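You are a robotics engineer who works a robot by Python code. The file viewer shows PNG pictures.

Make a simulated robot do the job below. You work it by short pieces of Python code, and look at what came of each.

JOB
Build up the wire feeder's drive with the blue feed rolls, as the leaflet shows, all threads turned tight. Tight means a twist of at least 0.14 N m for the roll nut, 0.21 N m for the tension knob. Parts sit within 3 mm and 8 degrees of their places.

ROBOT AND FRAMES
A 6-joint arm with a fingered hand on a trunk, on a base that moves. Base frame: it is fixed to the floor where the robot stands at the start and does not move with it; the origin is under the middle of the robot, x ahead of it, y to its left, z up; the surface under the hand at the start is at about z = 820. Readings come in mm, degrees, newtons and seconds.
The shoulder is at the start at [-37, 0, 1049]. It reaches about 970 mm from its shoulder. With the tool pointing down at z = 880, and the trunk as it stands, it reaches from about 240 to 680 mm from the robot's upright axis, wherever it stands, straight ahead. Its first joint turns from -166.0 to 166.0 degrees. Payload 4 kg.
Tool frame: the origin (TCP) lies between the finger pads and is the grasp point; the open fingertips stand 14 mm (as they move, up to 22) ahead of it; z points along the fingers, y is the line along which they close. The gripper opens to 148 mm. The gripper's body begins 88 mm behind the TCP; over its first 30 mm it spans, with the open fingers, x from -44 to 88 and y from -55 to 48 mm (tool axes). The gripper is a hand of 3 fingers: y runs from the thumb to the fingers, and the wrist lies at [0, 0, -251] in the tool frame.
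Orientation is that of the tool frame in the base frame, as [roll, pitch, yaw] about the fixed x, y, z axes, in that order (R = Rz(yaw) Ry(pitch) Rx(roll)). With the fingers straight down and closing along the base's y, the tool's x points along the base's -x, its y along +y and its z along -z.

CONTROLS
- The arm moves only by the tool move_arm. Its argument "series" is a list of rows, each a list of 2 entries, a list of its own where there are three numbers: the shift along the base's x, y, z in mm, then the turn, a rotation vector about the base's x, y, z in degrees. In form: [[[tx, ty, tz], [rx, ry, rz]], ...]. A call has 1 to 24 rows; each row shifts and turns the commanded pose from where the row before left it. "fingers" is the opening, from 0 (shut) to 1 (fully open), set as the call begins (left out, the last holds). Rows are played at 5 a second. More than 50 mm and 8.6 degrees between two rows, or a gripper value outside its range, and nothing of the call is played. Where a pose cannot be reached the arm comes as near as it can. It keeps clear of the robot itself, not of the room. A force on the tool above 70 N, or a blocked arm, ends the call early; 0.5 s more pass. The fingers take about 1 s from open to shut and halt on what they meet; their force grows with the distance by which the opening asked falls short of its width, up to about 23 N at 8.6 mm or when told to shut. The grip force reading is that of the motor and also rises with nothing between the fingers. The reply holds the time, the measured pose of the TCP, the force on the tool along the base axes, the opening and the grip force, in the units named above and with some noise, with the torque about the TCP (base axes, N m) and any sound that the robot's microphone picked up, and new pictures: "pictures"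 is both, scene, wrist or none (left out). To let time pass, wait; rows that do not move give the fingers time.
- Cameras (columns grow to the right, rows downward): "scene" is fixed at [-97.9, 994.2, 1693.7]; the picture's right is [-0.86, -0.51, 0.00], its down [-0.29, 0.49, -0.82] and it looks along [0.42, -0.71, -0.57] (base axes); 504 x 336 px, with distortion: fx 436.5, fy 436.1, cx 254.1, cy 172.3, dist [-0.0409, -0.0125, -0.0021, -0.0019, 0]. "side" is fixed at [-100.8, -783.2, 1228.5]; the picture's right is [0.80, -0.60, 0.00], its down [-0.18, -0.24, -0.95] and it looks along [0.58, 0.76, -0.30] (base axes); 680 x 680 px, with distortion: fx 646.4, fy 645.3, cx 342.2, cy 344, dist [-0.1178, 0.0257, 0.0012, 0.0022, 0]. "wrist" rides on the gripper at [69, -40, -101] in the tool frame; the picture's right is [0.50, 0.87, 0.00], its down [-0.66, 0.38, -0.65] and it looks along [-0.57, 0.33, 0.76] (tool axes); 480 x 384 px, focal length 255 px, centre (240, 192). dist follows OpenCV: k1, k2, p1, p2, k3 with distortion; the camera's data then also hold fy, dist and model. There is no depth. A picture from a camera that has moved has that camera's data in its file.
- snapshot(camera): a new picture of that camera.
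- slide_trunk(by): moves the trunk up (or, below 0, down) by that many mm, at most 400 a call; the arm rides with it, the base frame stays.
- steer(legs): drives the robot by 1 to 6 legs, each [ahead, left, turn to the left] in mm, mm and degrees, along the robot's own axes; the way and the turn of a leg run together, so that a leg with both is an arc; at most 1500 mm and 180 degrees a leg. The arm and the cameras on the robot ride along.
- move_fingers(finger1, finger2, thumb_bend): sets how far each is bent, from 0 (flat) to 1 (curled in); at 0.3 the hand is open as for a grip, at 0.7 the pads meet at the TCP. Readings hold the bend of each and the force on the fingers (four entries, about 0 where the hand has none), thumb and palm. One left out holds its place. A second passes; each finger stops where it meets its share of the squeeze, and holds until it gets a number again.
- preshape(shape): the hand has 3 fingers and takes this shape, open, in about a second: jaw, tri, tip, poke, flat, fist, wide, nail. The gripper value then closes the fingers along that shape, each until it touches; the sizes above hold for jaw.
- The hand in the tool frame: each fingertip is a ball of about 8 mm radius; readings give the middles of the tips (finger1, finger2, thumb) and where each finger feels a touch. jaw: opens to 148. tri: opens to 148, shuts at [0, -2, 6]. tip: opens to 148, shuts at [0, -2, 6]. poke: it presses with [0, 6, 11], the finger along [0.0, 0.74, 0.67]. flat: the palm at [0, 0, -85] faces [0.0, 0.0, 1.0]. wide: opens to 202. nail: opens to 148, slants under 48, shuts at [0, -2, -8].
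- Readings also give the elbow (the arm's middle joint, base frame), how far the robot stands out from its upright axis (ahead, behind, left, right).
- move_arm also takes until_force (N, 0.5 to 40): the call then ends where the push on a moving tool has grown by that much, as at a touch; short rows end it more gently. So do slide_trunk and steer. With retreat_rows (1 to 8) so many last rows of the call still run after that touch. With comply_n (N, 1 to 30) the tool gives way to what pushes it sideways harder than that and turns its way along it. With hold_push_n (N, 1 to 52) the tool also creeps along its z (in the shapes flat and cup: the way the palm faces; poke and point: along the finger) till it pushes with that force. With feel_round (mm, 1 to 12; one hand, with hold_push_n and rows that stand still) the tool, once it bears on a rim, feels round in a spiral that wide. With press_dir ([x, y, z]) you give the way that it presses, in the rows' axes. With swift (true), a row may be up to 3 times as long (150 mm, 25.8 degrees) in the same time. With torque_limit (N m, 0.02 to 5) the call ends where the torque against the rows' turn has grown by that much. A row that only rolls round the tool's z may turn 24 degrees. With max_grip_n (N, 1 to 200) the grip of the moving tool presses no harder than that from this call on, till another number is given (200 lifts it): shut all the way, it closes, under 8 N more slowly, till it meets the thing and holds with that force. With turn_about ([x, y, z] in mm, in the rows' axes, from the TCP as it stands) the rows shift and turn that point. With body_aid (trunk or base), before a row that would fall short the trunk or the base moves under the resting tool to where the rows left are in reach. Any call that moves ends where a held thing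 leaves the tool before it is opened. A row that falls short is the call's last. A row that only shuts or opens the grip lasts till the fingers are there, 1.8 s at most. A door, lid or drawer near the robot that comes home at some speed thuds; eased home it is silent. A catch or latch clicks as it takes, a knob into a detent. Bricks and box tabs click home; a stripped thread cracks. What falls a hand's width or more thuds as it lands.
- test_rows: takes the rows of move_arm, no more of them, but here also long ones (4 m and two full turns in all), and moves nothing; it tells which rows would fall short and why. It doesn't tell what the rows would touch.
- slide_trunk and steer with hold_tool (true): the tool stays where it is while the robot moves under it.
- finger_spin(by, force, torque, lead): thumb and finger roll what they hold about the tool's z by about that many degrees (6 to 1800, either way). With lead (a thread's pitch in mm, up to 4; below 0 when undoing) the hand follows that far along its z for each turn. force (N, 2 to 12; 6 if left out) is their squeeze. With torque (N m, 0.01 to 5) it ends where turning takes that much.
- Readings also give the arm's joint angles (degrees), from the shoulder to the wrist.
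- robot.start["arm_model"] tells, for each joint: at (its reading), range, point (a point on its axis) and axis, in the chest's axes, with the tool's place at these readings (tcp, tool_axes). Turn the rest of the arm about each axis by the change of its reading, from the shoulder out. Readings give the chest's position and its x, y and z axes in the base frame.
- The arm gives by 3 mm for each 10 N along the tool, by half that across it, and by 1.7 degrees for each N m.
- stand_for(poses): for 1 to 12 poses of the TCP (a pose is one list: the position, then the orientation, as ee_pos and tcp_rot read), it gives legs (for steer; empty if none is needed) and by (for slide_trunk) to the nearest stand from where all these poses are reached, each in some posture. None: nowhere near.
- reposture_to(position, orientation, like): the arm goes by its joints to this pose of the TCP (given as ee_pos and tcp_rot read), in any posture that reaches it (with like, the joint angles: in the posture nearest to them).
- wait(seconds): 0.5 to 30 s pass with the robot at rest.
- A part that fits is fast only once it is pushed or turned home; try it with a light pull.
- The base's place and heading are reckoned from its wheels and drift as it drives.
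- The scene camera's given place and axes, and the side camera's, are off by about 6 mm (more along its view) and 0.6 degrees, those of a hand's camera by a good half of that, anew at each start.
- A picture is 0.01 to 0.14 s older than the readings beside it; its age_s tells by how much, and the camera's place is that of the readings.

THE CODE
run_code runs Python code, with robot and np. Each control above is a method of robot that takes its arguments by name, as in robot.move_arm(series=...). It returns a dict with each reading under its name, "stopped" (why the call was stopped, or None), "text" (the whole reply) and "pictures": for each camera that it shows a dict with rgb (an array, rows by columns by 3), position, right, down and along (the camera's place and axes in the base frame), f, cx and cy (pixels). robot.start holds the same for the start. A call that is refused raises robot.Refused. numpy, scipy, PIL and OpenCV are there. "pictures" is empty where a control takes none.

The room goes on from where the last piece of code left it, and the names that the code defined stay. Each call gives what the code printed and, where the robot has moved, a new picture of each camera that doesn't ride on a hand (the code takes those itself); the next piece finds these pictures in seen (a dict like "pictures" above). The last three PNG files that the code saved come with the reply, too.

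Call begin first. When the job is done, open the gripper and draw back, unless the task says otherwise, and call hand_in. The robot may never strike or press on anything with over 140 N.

Request:
begin()

```text
The code runs in /workdir/runs/start0.
t: 0.0
ee_pos: [370.8, 249.0, 1193.2]
tcp_rot: [180.0, 0.1, 179.9]
wrist_force: [-0.1, 0.5, 0.2]
ft_torque: [0.04, -0.04, 0.01]
gripper_width: 147.8
grip_force: 0.1
shape: jaw
bend: [0.3, 0.3, 0.3]
finger forces: [0.0, 0.0, 0.0, 0.1, 0.0, 0.0]
fingertips: [[70.8, 40.5, 6.5], [-71.2, 40.6, 6.1], [0.1, -81.4, 5.5]]
joint angles: [-37.0, 6.4, 0.0, 74.0, -6.2, 91.2, -53.6]
elbow: [89.4, 49.7, 1401.3]
trunk travel left (down, up): [-200.0, 117.0]
robot x, y, heading: [2.0, 2.7, -0.3]
stands out: [454.0, 309.0, 353.0, 260.0]
chest position: [-67.5, -0.3, 1054.6]
chest axes: [[0.9839, 0.0, -0.1789], [0.0, 1.0, 0.0], [0.1789, 0.0, 0.9839]]
at 0 s; pictures: scene, side
```

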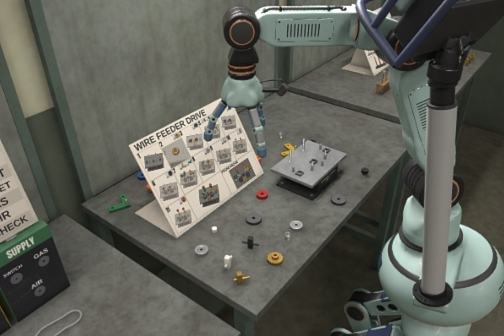

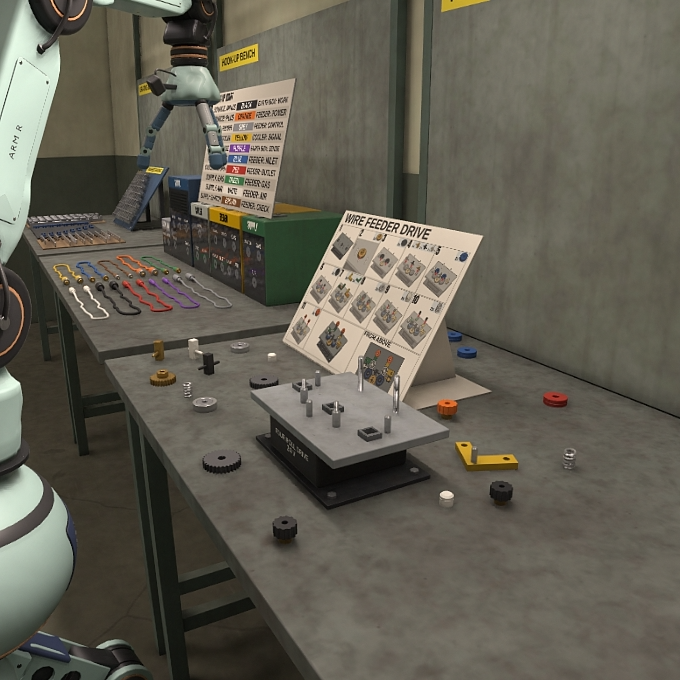

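```python
import numpy as np, cv2, json, time
from PIL import Image
print({k:(v if k!='pictures' else None) for k,v in robot.start.items() if k!='text'})
r=robot.snapshot(camera='wrist')
print(r.keys())
p=r['pictures']['wrist']
print({k:v for k,v in p.items() if k!='rgb'})
Image.fromarray(p['rgb']).resize((960,768),Image.LANCZOS).save('w.png')
```

```text
{'stopped': None, 't': 0.0, 'ee_pos': [370.8, 249.0, 1193.2], 'tcp_rot': [180.0, 0.1, 179.9], 'wrist_force': [-0.1, 0.5, 0.2], 'ft_torque': [0.04, -0.04, 0.01], 'gripper_width': 147.8, 'grip_force': 0.1, 'shape': 'jaw', 'bend': [0.3, 0.3, 0.3], 'finger forces': [0.0, 0.0, 0.0, 0.1, 0.0, 0.0], 'fingertips': [[70.8, 40.5, 6.5], [-71.2, 40.6, 6.1], [0.1, -81.4, 5.5]], 'joint angles': [-37.0, 6.4, 0.0, 74.0, -6.2, 91.2, -53.6], 'elbow': [89.4, 49.7, 1401.3], 'trunk travel left (down, up)': [-200.0, 117.0], 'robot x, y, heading': [2.0, 2.7, -0.3], 'stands out': [454.0, 309.0, 353.0, 260.0], 'chest position': [-67.5, -0.3, 1054.6], 'chest axes': [[0.9839, 0.0, -0.1789], [0.0, 1.0, 0.0], [0.1789, 0.0, 0.9839]], 'pictures': None, 'arm_model': {'at': [-36.95, 6.38, 0.0, 74.05, -6.22, 91.25, -53.59], 'range': [[-164.0, 164.0], [-84.0, 118.0], [0.0, 0.0], [2.0, 147.0], [-164.0, 164.0], [-115.0, 115.0], [-172.0, 172.0]], 'point': [[30.0, 0.0, -167.5], [30.0, 0.0, 0.0], [40.0, 7.5, 111.6], [93.5, 47.7, 367.9], [175.6, 109.5, 423.7], [360.8, 248.8, 462.8], [373.3, 248.8, 393.9]], 'axis': [[0.0, 0.0, -1.0], [-0.6012, 0.7991, 0.0], [0.0, 0.0, 0.0], [-0.6012, 0.7991, 0.0], [0.788, 0.5928, 0.1662], [-0.5832, 0.8052, -0.1069], [0.18, -0.0002, -0.9837]], 'slides': [False, False, False, False, False, False, False], 'tcp': [405.9, 248.8, 216.2], 'tool_axes': [[-0.9837, 0.0008, -0.18], [0.0009, 1.0, -0.0001], [0.18, -0.0002, -0.9837]]}}
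dict_keys(['stopped', 'text', 'taken', 'pictures'])
{'position': array([ 303. ,  207.9, 1294.1]), 'right': array([-0.4991,  0.8665, -0.0029]), 'down': array([0.6548, 0.3793, 0.6538]), 'along': array([ 0.5676,  0.3244, -0.7567]), 'f': 255.3, 'cx': 240.0, 'cy': 192.0, 'age_s': 0.035}
at 0 s; pictures: w.png
```

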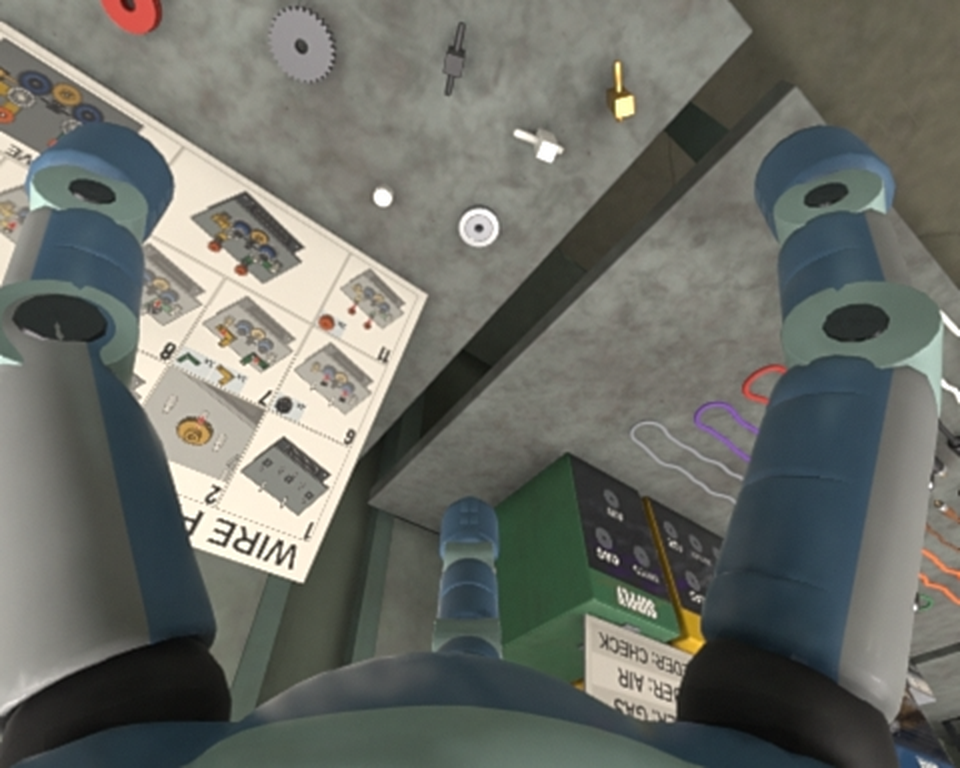

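```python
from scipy.spatial.transform import Rotation as Rot
S=robot.start['pictures']
for k,v in S.items(): print(k,{a:b for a,b in v.items() if a!='rgb'})
def crop(p,box,scale,name):
    im=Image.fromarray(p['rgb'] if isinstance(p,dict) else p).crop(box)
    im.resize((int(im.width*scale),int(im.height*scale)),Image.BICUBIC).save(name)
crop(S['side'],(130,190,610,560),2.5,'a.png')
crop(S['scene'],(80,80,400,320),3.5,'b.png')
```

```text
scene {'position': array([ -97.9,  994.2, 1693.7]), 'right': array([-0.8596, -0.5109,  0.    ]), 'down': array([-0.2904,  0.4886, -0.8228]), 'along': array([ 0.4204, -0.7073, -0.5683]), 'f': 436.5, 'cx': 254.1, 'cy': 172.3, 'fy': 436.1, 'dist': array([-0.0409, -0.0125, -0.0021, -0.0019,  0.    ]), 'model': 'radial', 'age_s': 0.067}
wrist {'position': array([ 303. ,  207.9, 1294.1]), 'right': array([-0.4991,  0.8665, -0.0029]), 'down': array([0.6548, 0.3793, 0.6538]), 'along': array([ 0.5676,  0.3244, -0.7567]), 'f': 255.3, 'cx': 240.0, 'cy': 192.0, 'age_s': 0.035}
side {'position': array([-100.8, -783.2, 1228.5]), 'right': array([ 0.798 , -0.6027,  0.    ]), 'down': array([-0.179 , -0.2369, -0.9549]), 'along': array([ 0.5755,  0.762 , -0.2969]), 'f': 646.4, 'cx': 342.2, 'cy': 344.0, 'fy': 645.3, 'dist': array([-0.1178,  0.0257,  0.0012,  0.0022,  0.    ]), 'model': 'radial', 'age_s': 0.094}
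at 0 s; pictures: a.png, b.png
```

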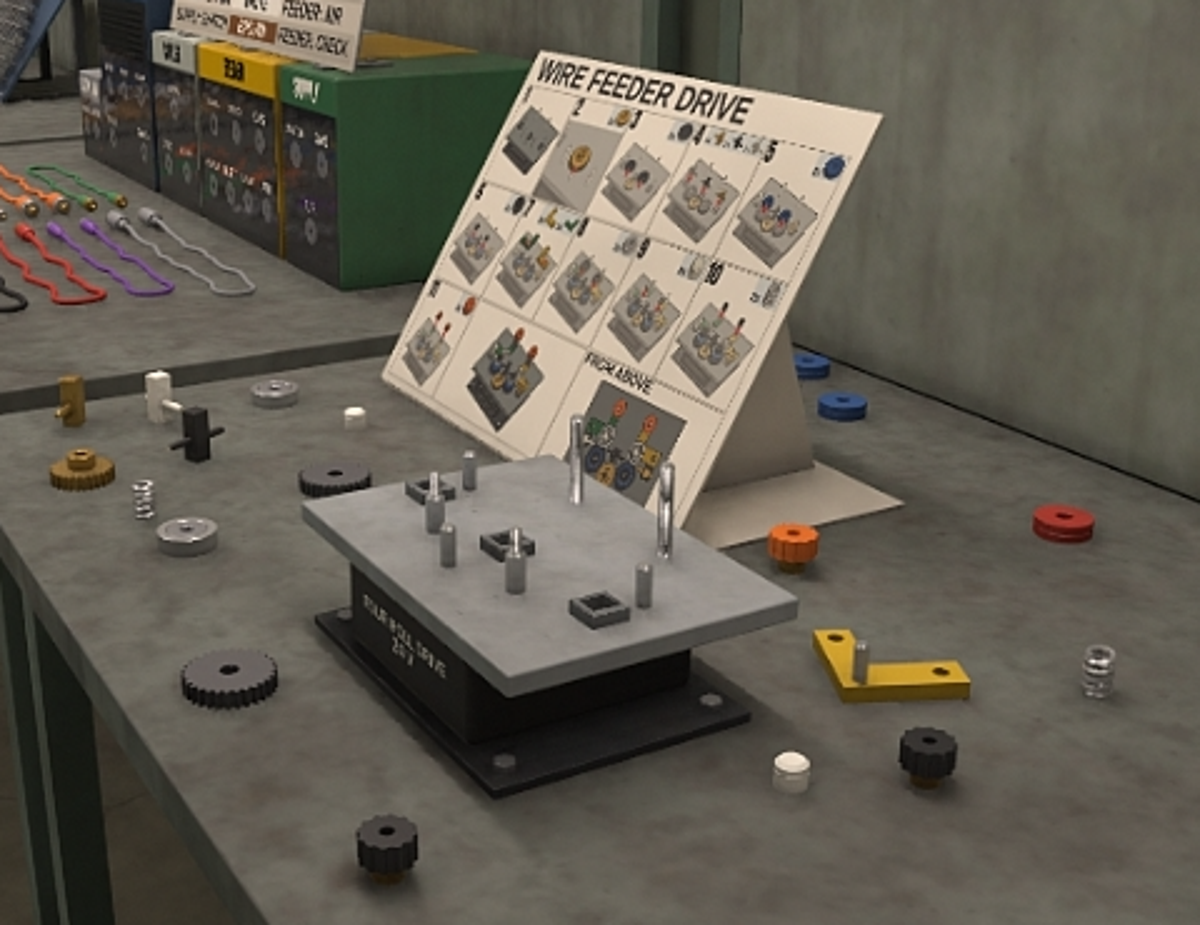

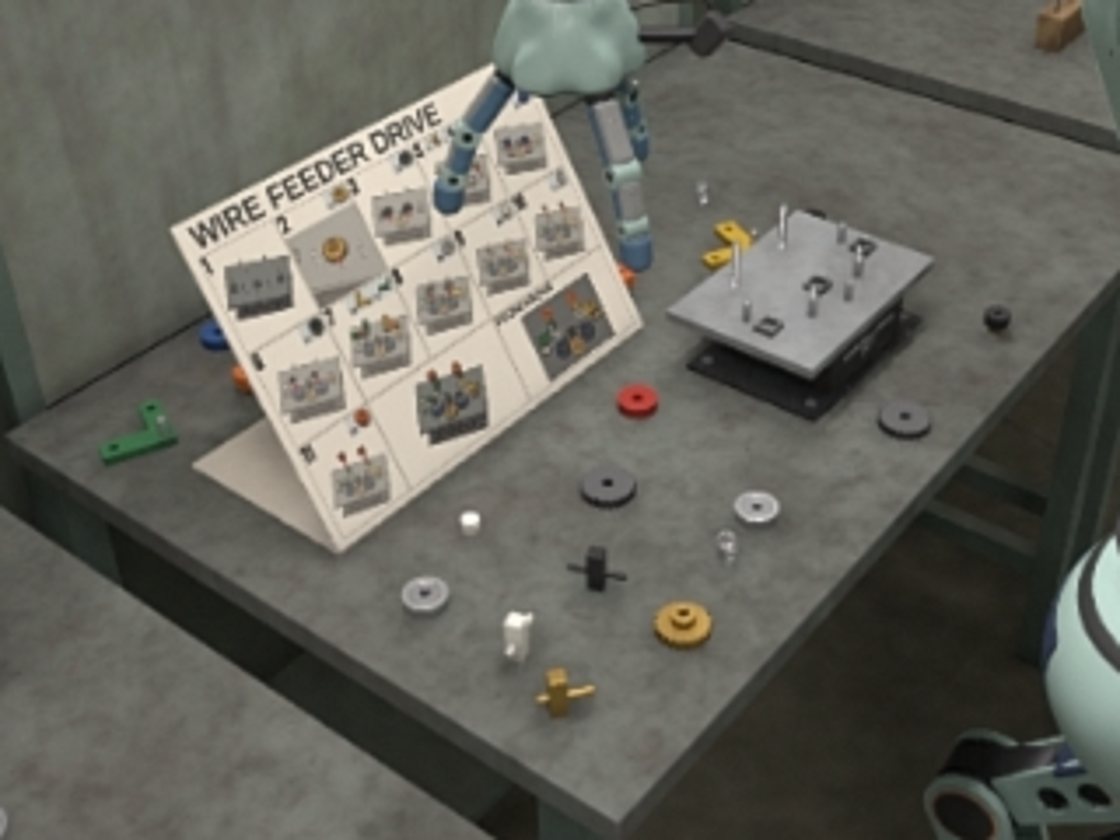

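```python
def ray(p,u,v):
    K=np.array([[p['f'],0,p['cx']],[0,p.get('fy',p['f']),p['cy']],[0,0,1]])
    d=p.get('dist',np.zeros(5))
    n=cv2.undistortPoints(np.array([[[u,v]]],float),K,np.array(d,float))[0,0]
    w=np.array(p['right'])*n[0]+np.array(p['down'])*n[1]+np.array(p['along'])
    return np.array(p['position'],float),w/np.linalg.norm(w)
def onz(p,u,v,z):
    o,w=ray(p,u,v); return o+w*(z-o[2])/w[2]
def proj(p,X):
    X=np.atleast_2d(np.array(X,float))-p['position']
    c=np.stack([X@p['right'],X@p['down'],X@p['along']],1)
    K=np.array([[p['f'],0,p['cx']],[0,p.get('fy',p['f']),p['cy']],[0,0,1]])
    d=np.array(p.get('dist',np.zeros(5)),float)
    return cv2.projectPoints(c,np.zeros(3),np.zeros(3),K,d)[0][:,0]
def tri(obs):
    A=np.zeros((3,3));b=np.zeros(3);rs=[]
    for p,u,v in obs:
        o,w=ray(p,u,v);M=np.eye(3)-np.outer(w,w);A+=M;b+=M@o;rs.append((o,M))
    X=np.linalg.solve(A,b)
    return X,[round(float(np.linalg.norm(M@(X-o))),2) for o,M in rs]
np.set_printoptions(precision=2,suppress=True,linewidth=150)
sd=lambda u,v:(S['side'],130+u/2.5,190+v/2.5)
sc=lambda u,v:(S['scene'],80+u/3.5,80+v/3.5)
for n,a,b in [('leaf TL',(541,52),(172,227)),('leaf BL',(383,378),(340,551)),('plate c1',(303,505),(814,370)),('plate c2',(505,683),(933,260)),('plate c3',(556,457),(667,315)),('pinion',(82,455),(683,613)),('gear',(229,669),(905,416)),('nut',(387,830),(997,313)),('post',(576,416),(737,245)),('post2',(667,462),(783,207))]:
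    print(n,*tri([sd(*a),sc(*b)]))
print('leaf BR',onz(*sc(644,325),820))
for n,a in dict(TR=(883,115)).items(): print(n,ray(*sd(*a)))
for n,a in dict(green=(150,435),orange=(240,378),blue=(212,333),red=(637,398),gear2=(608,484),c1=(8,437),c2=(620,825),c3=(1120,262)).items(): print(n,onz(*sc(*a),825))
for n,a in dict(blue=(842,400),blue2=(808,360),red=(1063,517),orange=(793,535),spring=(1098,680),yellow=(862,683),nut=(928,760),cap=(791,775),stand=(903,503)).items(): print(n,onz(*sd(*a),828))
```

```text
leaf TL [ 716.74  292.18 1089.89] [8.63, 8.63]
leaf BL [568.11 312.4  832.61] [6.26, 6.26]
plate c1 [303.59 -32.74 894.13] [2.48, 2.48]
plate c2 [ 277.68 -263.31  889.97] [0.1, 0.1]
plate c3 [465.   -52.52 889.93] [6.7, 6.7]
pinion [281.86 247.77 848.21] [2.4, 2.4]
gear [229.47 -82.61 836.28] [0.56, 0.56]
nut [ 208.32 -272.45  845.39] [0.06, 0.06]
post [ 427.44 -119.65  942.33] [5.62, 5.62]
post2 [ 419.61 -204.89  942.34] [4.77, 4.77]
leaf BR [ 516.73 -108.01  820.  ]
TR (array([-100.8, -783.2, 1228.5]), array([ 0.75,  0.65, -0.13]))
green [810.98 279.87 825.  ]
orange [799.69 172.17 825.  ]
blue [874.58 129.76 825.  ]
red [459.47   5.87 825.  ]
gear2 [419.86 125.34 825.  ]
c1 [919.89 348.79 825.  ]
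c2 [230.73 426.7  825.  ]
c3 [ 133.77 -464.06  825.  ]
blue [852.93  59.36 828.  ]
blue2 [915.48 156.81 828.  ]
red [ 780.06 -206.06  828.  ]
orange [ 613.99 -117.22  828.  ]
spring [ 597.51 -358.36  828.  ]
yellow [ 495.89 -282.35  828.  ]
nut [ 461.37 -355.76  828.  ]
cap [ 399.38 -324.69  828.  ]
stand [ 714.47 -123.17  828.  ]
at 0 s; pictures: none, as the robot has not moved
```

```python
W0=S['wrist']
print(tri([(W0,214,146.5),sd(383,378),sc(340,551)]))
print(tri([(W0,151.5,291),sd(541,52),sc(172,227)]))
ST={'r':robot.start}
def upd(r):
    if 'ee_pos' in r: ST['r']=r
    return r
def P(): return np.array(ST['r']['ee_pos'],float)
def RR(): return Rot.from_euler('xyz',ST['r']['tcp_rot'],degrees=True)
def Rdown(yaw,tilt=0,tiltdir=0):
    # yaw 0: tool x along -x, y along +y ; tilt: tool z leans toward azimuth tiltdir
    R=Rot.from_euler('z',yaw,degrees=True)*Rot.from_euler('xyz',[180,0,180],degrees=True)
    a=np.radians(tiltdir)
    return Rot.from_rotvec(np.array([np.sin(a),-np.cos(a),0])*np.radians(tilt))*R
def brief(r=None):
    r=r or ST['r']
    ks=['t','ee_pos','tcp_rot','wrist_force','ft_torque','gripper_width','grip_force','joint angles']
    print(' '.join(f"{k}={r.get(k)}" for k in ks),'STOP:' ,r.get('stopped'))
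def rows_to(p,R,step=40,astep=8,p0=None,R0=None):
    p0=P() if p0 is None else p0; R0=RR() if R0 is None else R0
    d=np.array(p,float)-p0
    rv=np.degrees((R*R0.inv()).as_rotvec()) if R is not None else np.zeros(3)
    n=int(max(1,np.ceil(np.linalg.norm(d)/step),np.ceil(np.linalg.norm(rv)/astep)))
    return [[(d/n).tolist(),(rv/n).tolist()]]*n
def play(rows,**kw):
    r=None
    for i in range(0,len(rows),24):
        r=upd(robot.move_arm(series=rows[i:i+24],**kw))
        if r['stopped']: print('STOPPED',r['stopped']);break
    return r
def goto(p,R=None,step=40,astep=8,**kw):
    r=play(rows_to(p,R,step,astep),**kw)
    e=np.linalg.norm(P()-np.array(p))
    if e>4 and not r['stopped']: print('goto off by',e, r['text'][-300:])
    return r
def test(p,R):
    d=np.array(p,float)-P(); rv=np.degrees((R*RR().inv()).as_rotvec())
    return robot.test_rows(series=[[d.tolist(),rv.tolist()]])['text']
PICS={}
def snap(name=None,cam='wrist'):
    p=robot.snapshot(camera=cam)['pictures'][cam]
    p=dict(p); p['tcp']=P(); p['R']=RR()
    if name: PICS[name]=p
    return p
def show(p,name='w.png',s=2,rot=False):
    im=Image.fromarray(p['rgb'])
    if rot: im=im.rotate(180)
    im.resize((int(im.width*s),int(im.height*s)),Image.BICUBIC).save(name)
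print(Rdown(0).as_matrix(), Rdown(0,20,0).as_matrix())
R=Rdown(-37,20,-7)
print(test([480,100,1080],R))
```

```text
(array([568.56, 305.08, 831.24]), [7.75, 7.54, 8.89])
(array([ 716.76,  285.58, 1087.7 ]), [6.96, 10.17, 9.69])
[[-1.  0.  0.]
 [ 0.  1.  0.]
 [ 0.  0. -1.]] [[-0.94  0.    0.34]
 [ 0.    1.    0.  ]
 [-0.34  0.   -0.94]]
every row is in reach
fingertips at the last pose, as now bent (base frame): [[453.0, 175.0, 1061.0], [559.0, 90.0, 1103.0], [436.0, 34.0, 1061.0]]
at 0 s; pictures: scene, side
```

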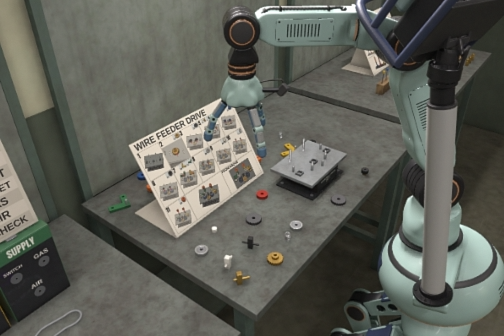

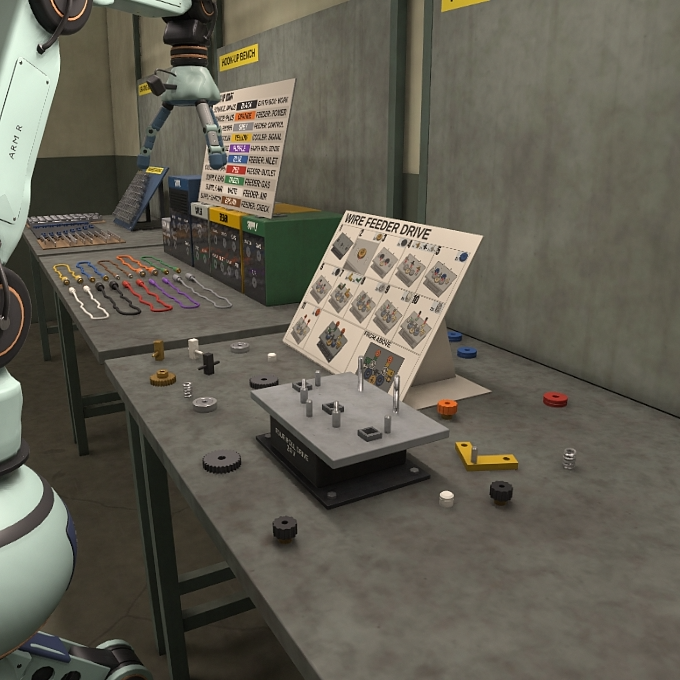

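```python
r=upd(robot.preshape(shape='wide')); print(r['text'])
goto([470,100,1070],Rdown(-37,20,-7)); brief()
p=snap('L0'); show(p,rot=True,s=2.5)
```

```text
t: 0.9
ee_pos: [370.8, 249.0, 1193.2]
tcp_rot: [180.0, 0.1, 179.9]
wrist_force: [0.6, -0.6, -0.2]
ft_torque: [0.0, -0.02, 0.04]
gripper_width: 202.2
grip_force: 0.0
shape: wide
bend: [0.04, 0.04, 0.0]
finger forces: [0.0, 0.1, 0.0, 0.0, 0.0, 0.0]
fingertips: [[94.7, 55.9, -11.5], [-95.4, 55.1, -12.6], [0.1, -109.3, -13.3]]
joint angles: [-37.0, 6.4, 0.0, 74.0, -6.2, 91.3, -53.6]
elbow: [89.4, 49.7, 1401.3]
trunk travel left (down, up): [-200.0, 117.0]
robot x, y, heading: [2.0, 2.7, -0.3]
stands out: [480.0, 309.0, 353.0, 260.0]
chest position: [-67.5, -0.3, 1054.6]
chest axes: [[0.9839, 0.0, -0.1789], [0.0, 1.0, 0.0], [0.1789, 0.0, 0.9839]]
t=2.6 ee_pos=[469.8, 98.9, 1069.9] tcp_rot=[169.5, 17.0, 141.4] wrist_force=[-0.2, 0.3, 0.2] ft_torque=[0.01, 0.02, 0.01] gripper_width=202.2 grip_force=0.0 joint angles=[-16.3, 0.4, 0.0, 103.4, -13.5, 48.5, -30.0] STOP: None
at 3 s; pictures: scene, side, w.png
```

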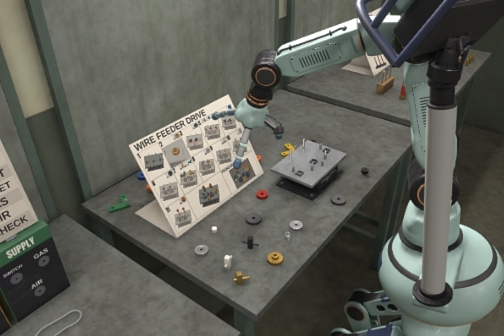

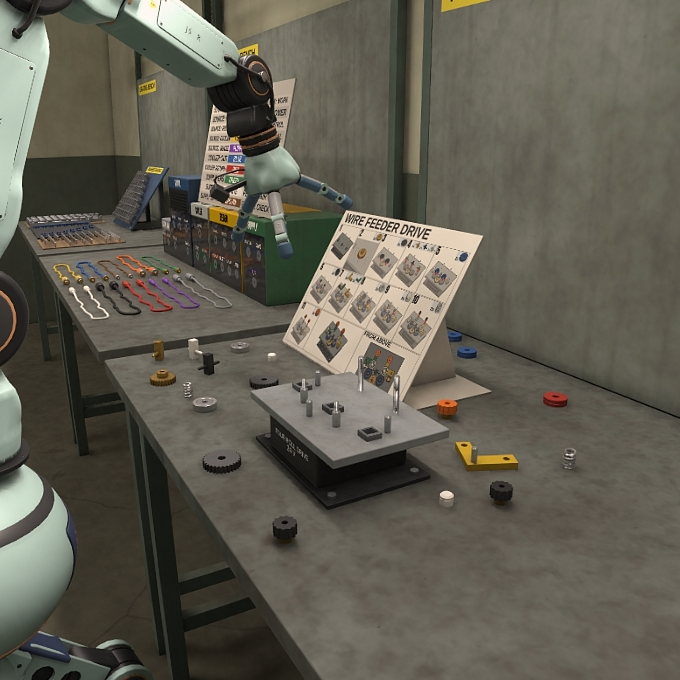

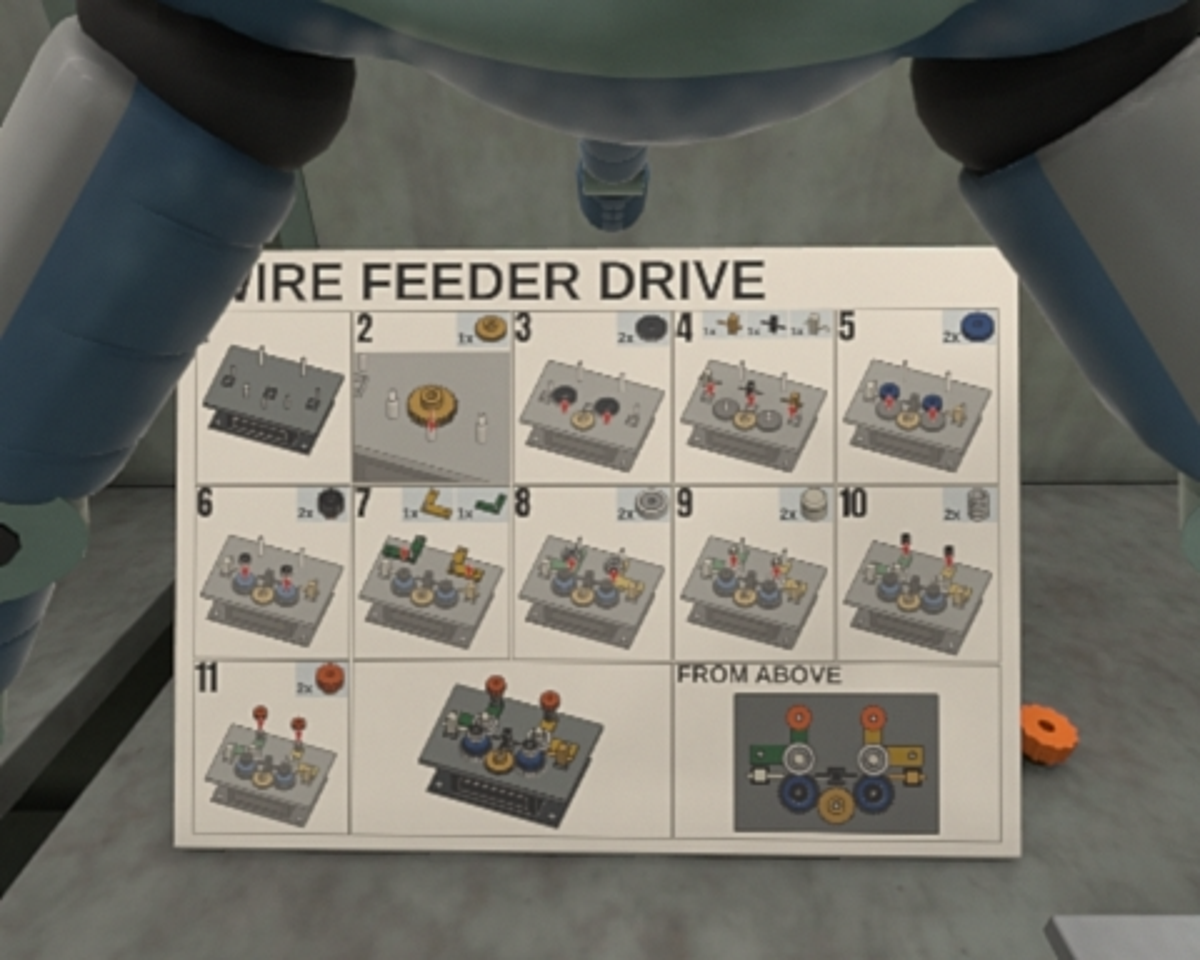

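```python
L0=PICS['L0']
f=lambda x,y:(L0,480-x/2.5-.5,384-y/2.5-.5)
BL,e=tri([f(175,848),(W0,213.5,146)]);print(BL,e)
BR=onz(*f(1021,857),BL[2]);print(BR)
print(tri([f(1018,248),sd(883,115)]))
# TL: on W0 ray, perpendicular to bottom edge
o,w=ray(W0,151,290.5); ex=(BR-BL)/np.linalg.norm(BR-BL)
TL=o+w*((BL-o)@ex)/(w@ex); print(TL)
o,w=ray(*f(1018,248)); TR=o+w*((BR-o)@ex)/(w@ex); print(TR)
print(np.linalg.norm(BR-BL),np.linalg.norm(TL-BL),ex)
```

```text
[570.03 296.44 828.24] [0.16, 0.16]
[ 514.61 -108.92  828.24]
(array([ 661.09, -128.98, 1088.79]), [7.29, 7.29])
[ 711.16  277.14 1087.42]
[ 659.57 -128.74 1081.67]
409.1348429807645 295.7442457645316 [-0.14 -0.99  0.  ]
at 3 s; pictures: none, as the robot has not moved
```

```python
ey=(TL-BL)/np.linalg.norm(TL-BL); nrm=np.cross(ex,ey); print(nrm)
CAMT=np.array([69,-40,-101.])
def leafpose(a,b,tilt=55,clear=30):
    R=Rdown(-37.8,tilt,-7.8)
    tips=R.apply([[95,56,-12],[-95,56,-12],[0,-109,-12]])
    foot=BL+ex*a+ey*b
    cam=R.apply(CAMT)
    h=clear+8-min((tips-cam)@nrm)
    C=foot+nrm*h
    return C-cam,R,C,h
def rect(p,a0,a1,b0,b1,s=6):
    A,B=np.meshgrid(np.arange(a0,a1,1/s),np.arange(b1,b0,-1/s))
    X=BL+A[...,None]*ex+B[...,None]*ey-p['position']
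    z=X@p['along'];u=X@p['right']/z*p['f']+p['cx']-.5;v=X@p['down']/z*p['f']+p['cy']-.5
    return cv2.remap(p['rgb'],u.astype('f4'),v.astype('f4'),cv2.INTER_CUBIC)
for a,b in [(90,170),(205,170),(320,170),(90,90),(205,90),(320,90),(320,30),(160,30)]:
    t,R,C,h=leafpose(a,b); print(a,b,t,C,h,test(t,R).split('\n')[0])
```

```text
[-0.87  0.12  0.48]
90 170 [ 638.61  196.33 1055.44] [ 511.3   213.63 1048.04] 147.02348857175807 every row is in reach
205 170 [ 623.04   82.39 1055.44] [ 495.73   99.69 1048.04] 147.02348857175807 every row is in reach
320 170 [ 607.46  -31.55 1055.44] [ 480.15  -14.25 1048.04] 147.02348857175807 every row is in reach
90 90 [600.44 201.55 985.33] [473.13 218.85 977.93] 147.02348857175807 every row is in reach
205 90 [584.86  87.61 985.33] [457.55 104.91 977.93] 147.02348857175807 every row is in reach
320 90 [569.28 -26.33 985.33] [441.97  -9.03 977.93] 147.02348857175807 every row is in reach
320 30 [540.65 -22.41 932.75] [413.34  -5.11 925.35] 147.02348857175807 every row is in reach
160 30 [562.32 136.11 932.75] [435.01 153.41 925.35] 147.02348857175807 every row is in reach
at 3 s; pictures: scene, side
```

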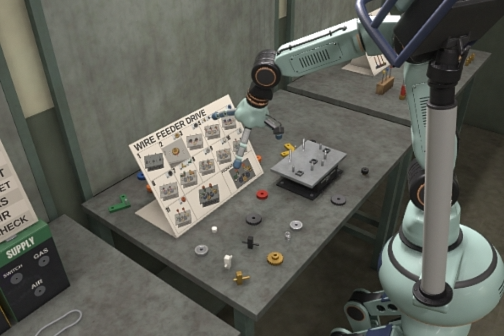

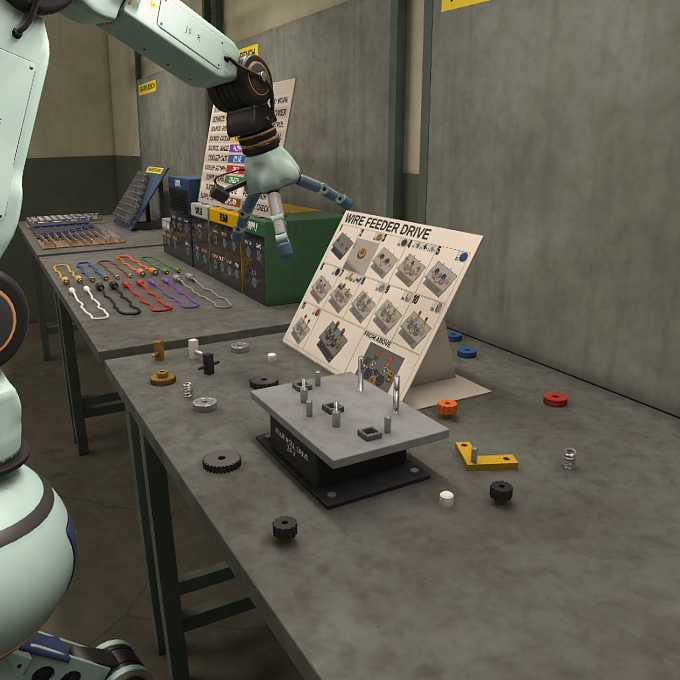

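```python
def snapavg(name,n=3):
    ps=[snap() for i in range(n)]
    p=dict(ps[-1]); p['rgb']=np.mean([q['rgb'].astype(float) for q in ps],0).round().astype('u1')
    for k in ['position','right','down','along']: p[k]=np.mean([q[k] for q in ps],0)
    PICS[name]=p; return p
t,R,C,h=leafpose(205,170,tilt=58,clear=25)
goto(t+nrm*60,R); 
for i,a in enumerate([90,205,320]):
    t,R,C,h=leafpose(a,160,tilt=58,clear=25)
    goto(t,R,step=25); upd(robot.wait(seconds=0.5)); brief()
    p=snapavg(f'La{i}')
    Image.fromarray(rect(p,a-90,a+90,170,275,7)).save(f'l{i}.png')
```

```text
t=6.2 ee_pos=[645.1, 196.1, 1047.9] tcp_rot=[141.0, 47.4, 124.6] wrist_force=[-1.1, 0.0, 0.0] ft_torque=[0.03, -0.04, 0.0] gripper_width=202.2 grip_force=0.0 joint angles=[-27.1, 21.0, 0.0, 96.1, -92.6, 31.5, 48.6] STOP: None
t=8.1 ee_pos=[631.7, 82.3, 1044.7] tcp_rot=[141.0, 47.5, 124.6] wrist_force=[0.6, -0.3, 0.0] ft_torque=[-0.03, 0.03, -0.02] gripper_width=202.2 grip_force=0.0 joint angles=[-14.5, 13.7, 0.0, 107.6, -111.7, 21.7, 62.9] STOP: None
t=10.2 ee_pos=[612.7, -32.5, 1044.9] tcp_rot=[141.7, 46.9, 125.1] wrist_force=[0.0, 0.0, -0.4] ft_torque=[0.02, 0.01, 0.02] gripper_width=202.2 grip_force=0.1 joint angles=[0.6, 9.5, 0.0, 113.3, -150.1, 12.0, 94.6] STOP: None
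at 10 s; pictures: scene, side, l0.png, l1.png, l2.png
```

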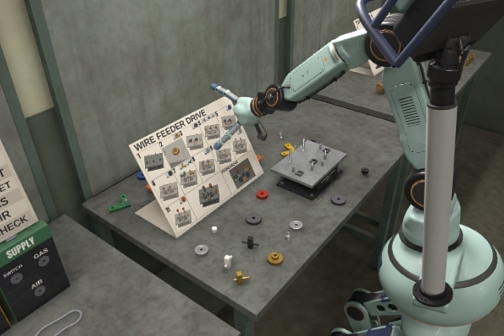

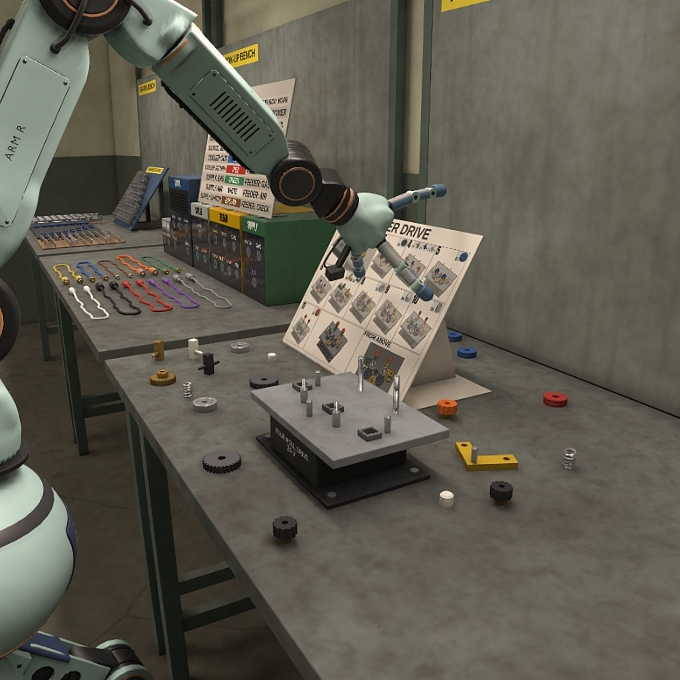

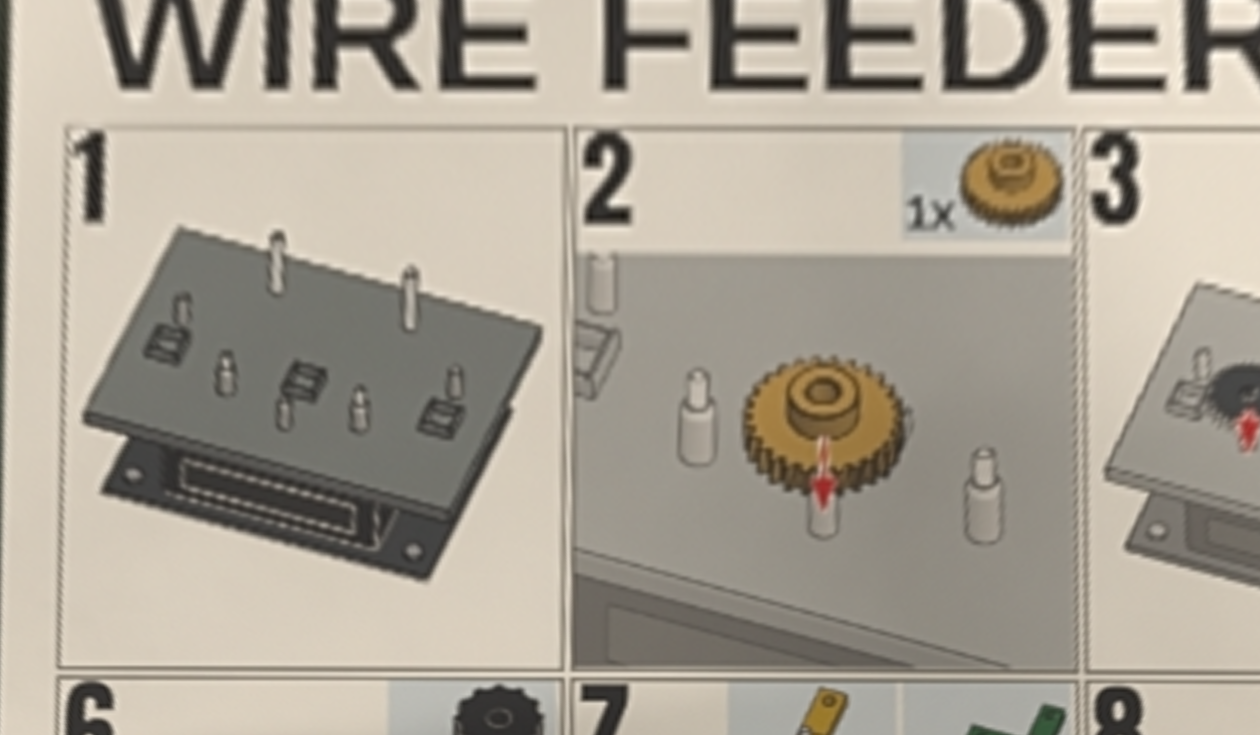

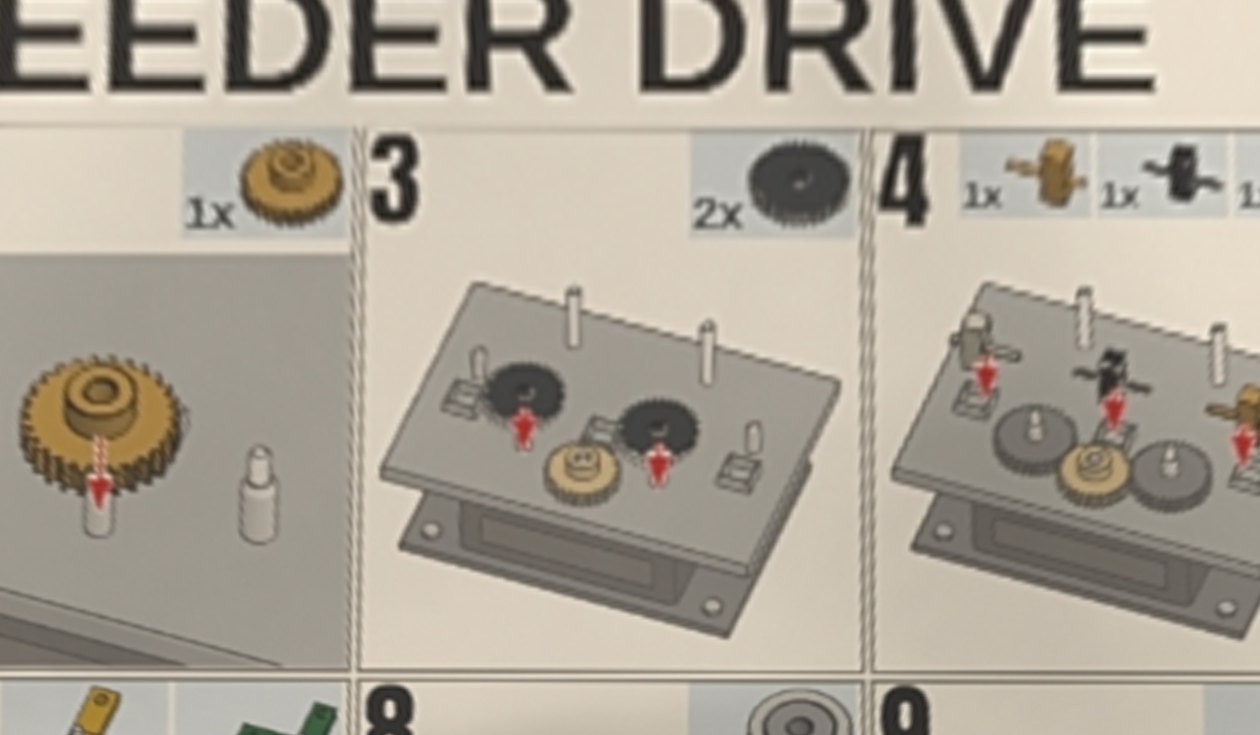

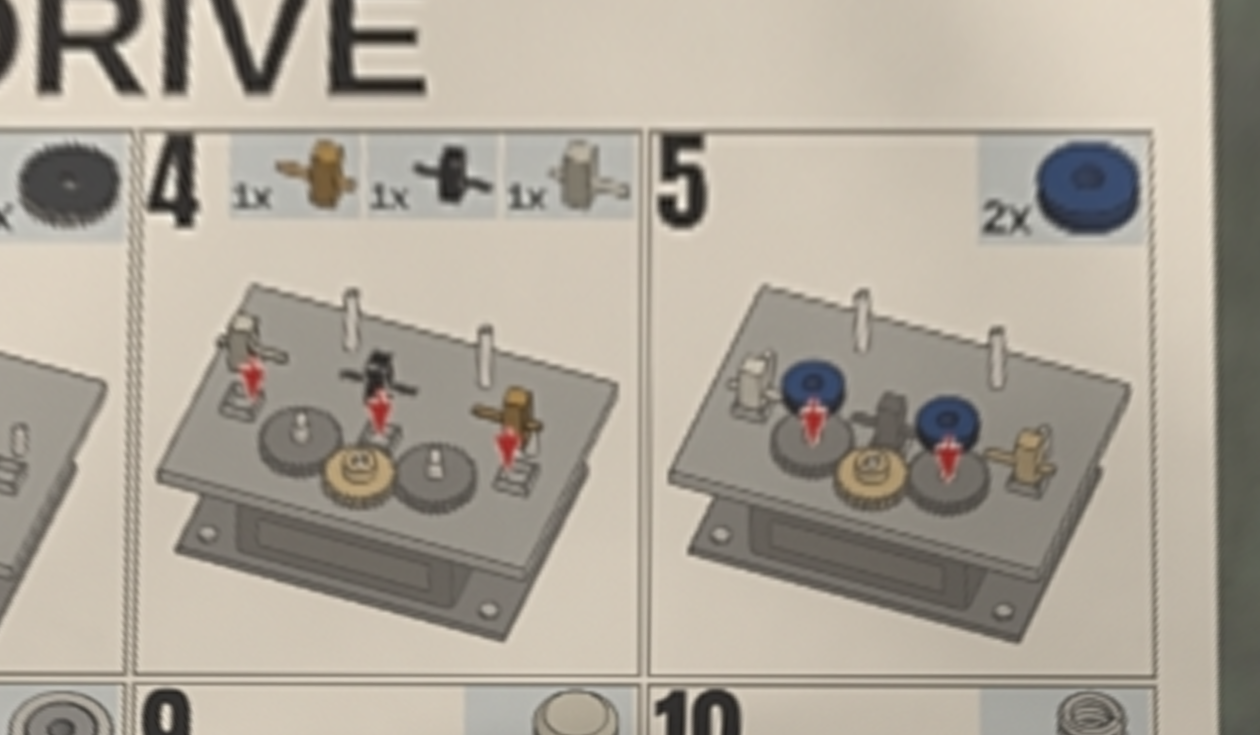

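```python
for a in [205,90]:
    t,R,C,h=leafpose(a,160,tilt=58,clear=35); goto(t,R,step=25)
for i,a in enumerate([90,205,310]):
    t,R,C,h=leafpose(a,85,tilt=55,clear=22)
    print(test(t,R).split('\n')[0])
    goto(t,R,step=25); upd(robot.wait(seconds=0.5)); brief()
    p=snapavg(f'Lb{i}')
    Image.fromarray(rect(p,a-90,a+100,85,185,7)).save(f'l{i}.png')
```

```text
every row is in reach
t=14.7 ee_pos=[605.9, 201.4, 978.0] tcp_rot=[144.4, 44.9, 126.8] wrist_force=[-0.3, 0.5, 0.5] ft_torque=[-0.02, 0.01, 0.01] gripper_width=202.2 grip_force=0.0 joint angles=[-28.6, 22.8, 0.0, 104.4, -101.7, 32.6, 62.5] STOP: None
every row is in reach
t=16.6 ee_pos=[588.0, 86.4, 975.4] tcp_rot=[144.4, 44.7, 126.8] wrist_force=[-0.1, -0.2, 0.3] ft_torque=[-0.01, 0.01, 0.0] gripper_width=202.2 grip_force=0.1 joint angles=[-15.8, 15.7, 0.0, 116.6, -125.4, 25.5, 80.2] STOP: None
every row is in reach
t=18.4 ee_pos=[576.1, -16.2, 977.8] tcp_rot=[144.5, 45.3, 127.4] wrist_force=[-1.1, 0.4, -0.5] ft_torque=[-0.05, 0.02, -0.01] gripper_width=202.2 grip_force=0.1 joint angles=[-1.6, 12.1, 0.0, 122.2, -158.1, 20.7, 104.3] STOP: None
at 18 s; pictures: scene, side, l0.png, l1.png, l2.png
```

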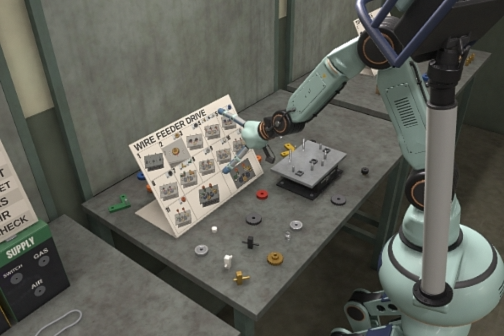

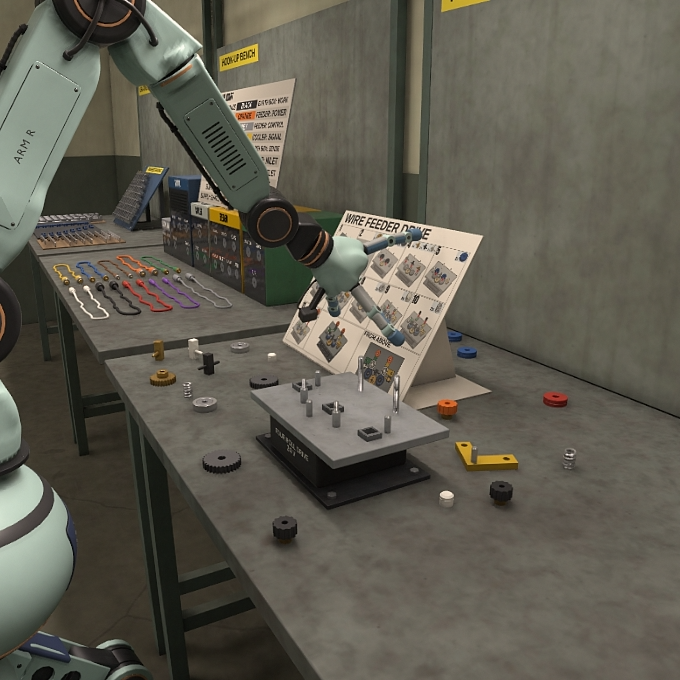

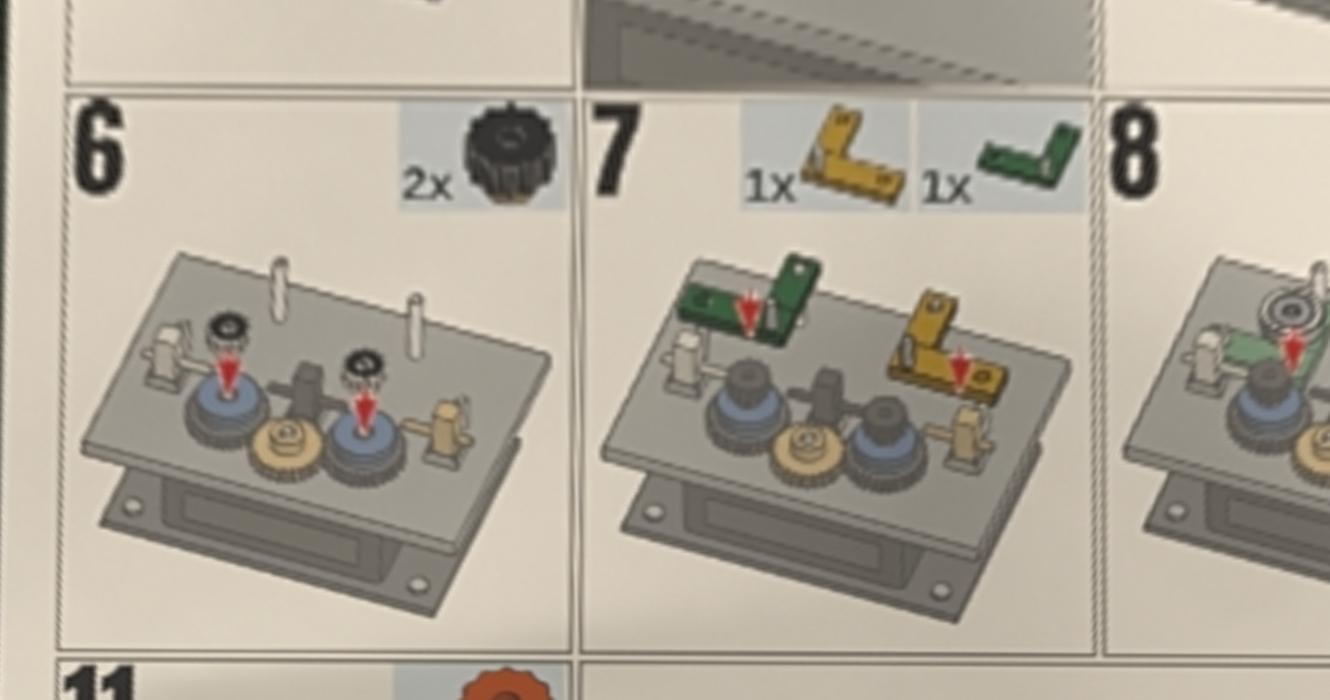

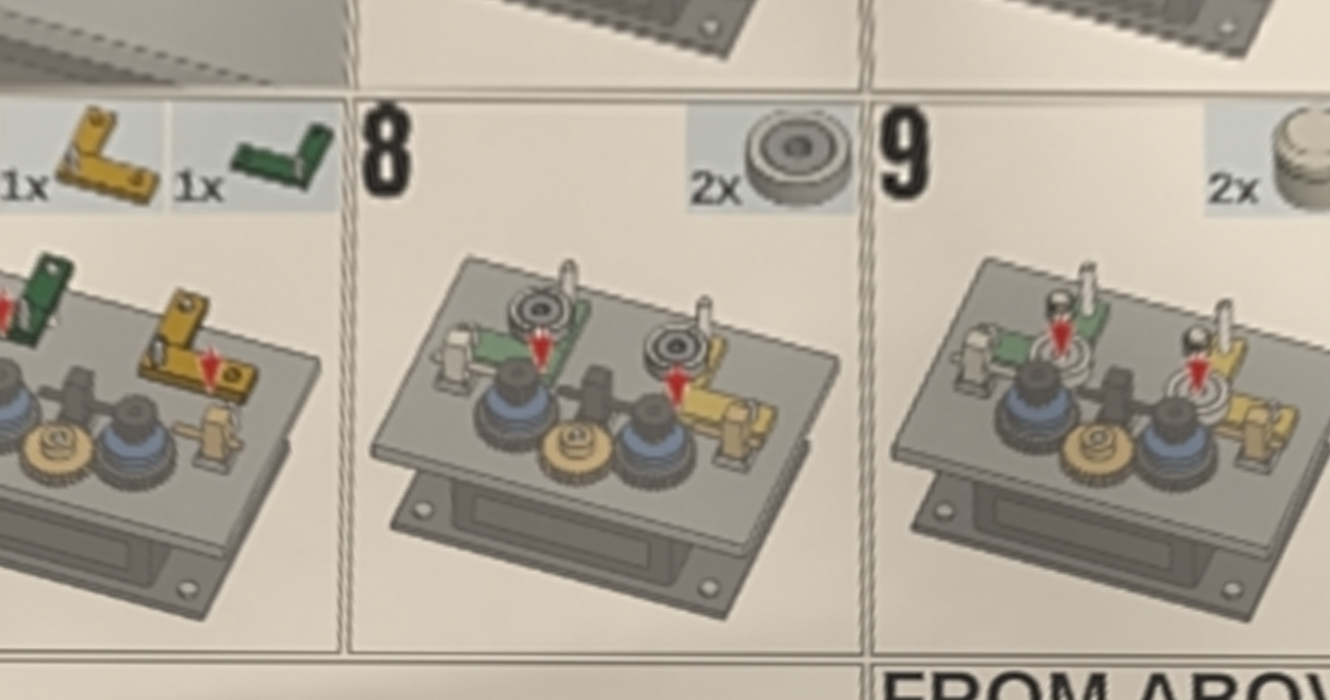

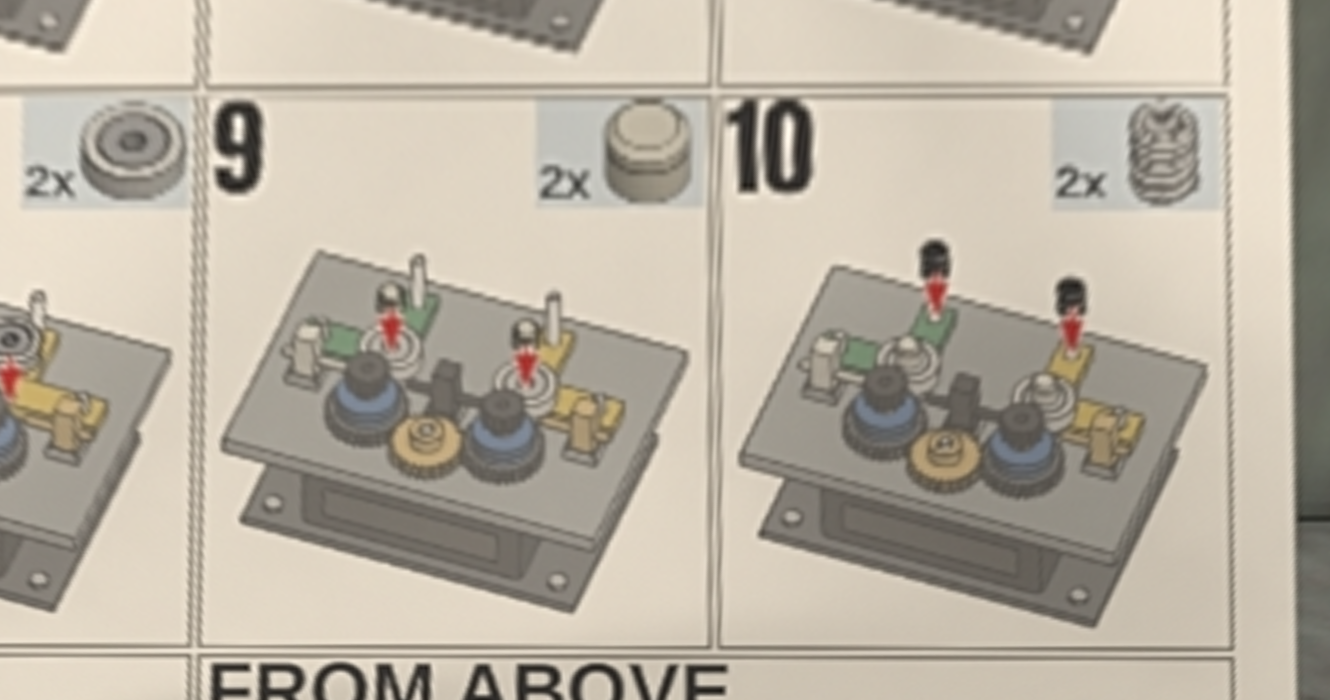

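```python
t,R,C,h=leafpose(205,85,tilt=55,clear=30); goto(t,R,step=25)
t,R,C,h=leafpose(130,85,tilt=55,clear=30); goto(t,R,step=25)
for i,a in enumerate([110,290]):
    t,R,C,h=leafpose(a,35,tilt=42,clear=20)
    print(t,C,h,test(t,R))
    goto(t,R,step=25); upd(robot.wait(seconds=0.5)); brief()
    p=snapavg(f'Lc{i}')
    Image.fromarray(rect(p,[0,230][i],[245,400][i],0,100,[6,8][i])).save(f'l{i}.png')
```

```text
[545.96 188.82 921.3 ] [420.26 205.89 942.99] 174.56116431226164 every row is in reach
fingertips at the last pose, as now bent (base frame): [[510.0, 289.0, 892.0], [619.0, 178.0, 1003.0], [484.0, 101.0, 894.0]]
t=23.1 ee_pos=[546.5, 186.8, 920.1] tcp_rot=[155.9, 35.5, 134.6] wrist_force=[-0.5, 0.0, 0.6] ft_torque=[-0.02, -0.02, 0.0] gripper_width=202.2 grip_force=0.1 joint angles=[-27.7, 21.2, 0.0, 111.1, -88.2, 26.5, 52.1] STOP: None
[521.58  10.48 921.3 ] [395.88  27.55 942.99] 174.56116431226164 every row is in reach
fingertips at the last pose, as now bent (base frame): [[485.0, 113.0, 893.0], [594.0, 1.0, 1004.0], [459.0, -75.0, 895.0]]
t=25.6 ee_pos=[525.5, 11.3, 922.6] tcp_rot=[156.5, 36.2, 136.3] wrist_force=[11.2, 0.7, 4.6] ft_torque=[-0.41, -0.05, 0.95] gripper_width=201.4 grip_force=0.1 joint angles=[-4.9, 12.2, 0.0, 125.0, -136.4, 12.7, 84.2] STOP: None
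at 26 s; pictures: scene, side, l0.png, l1.png
```

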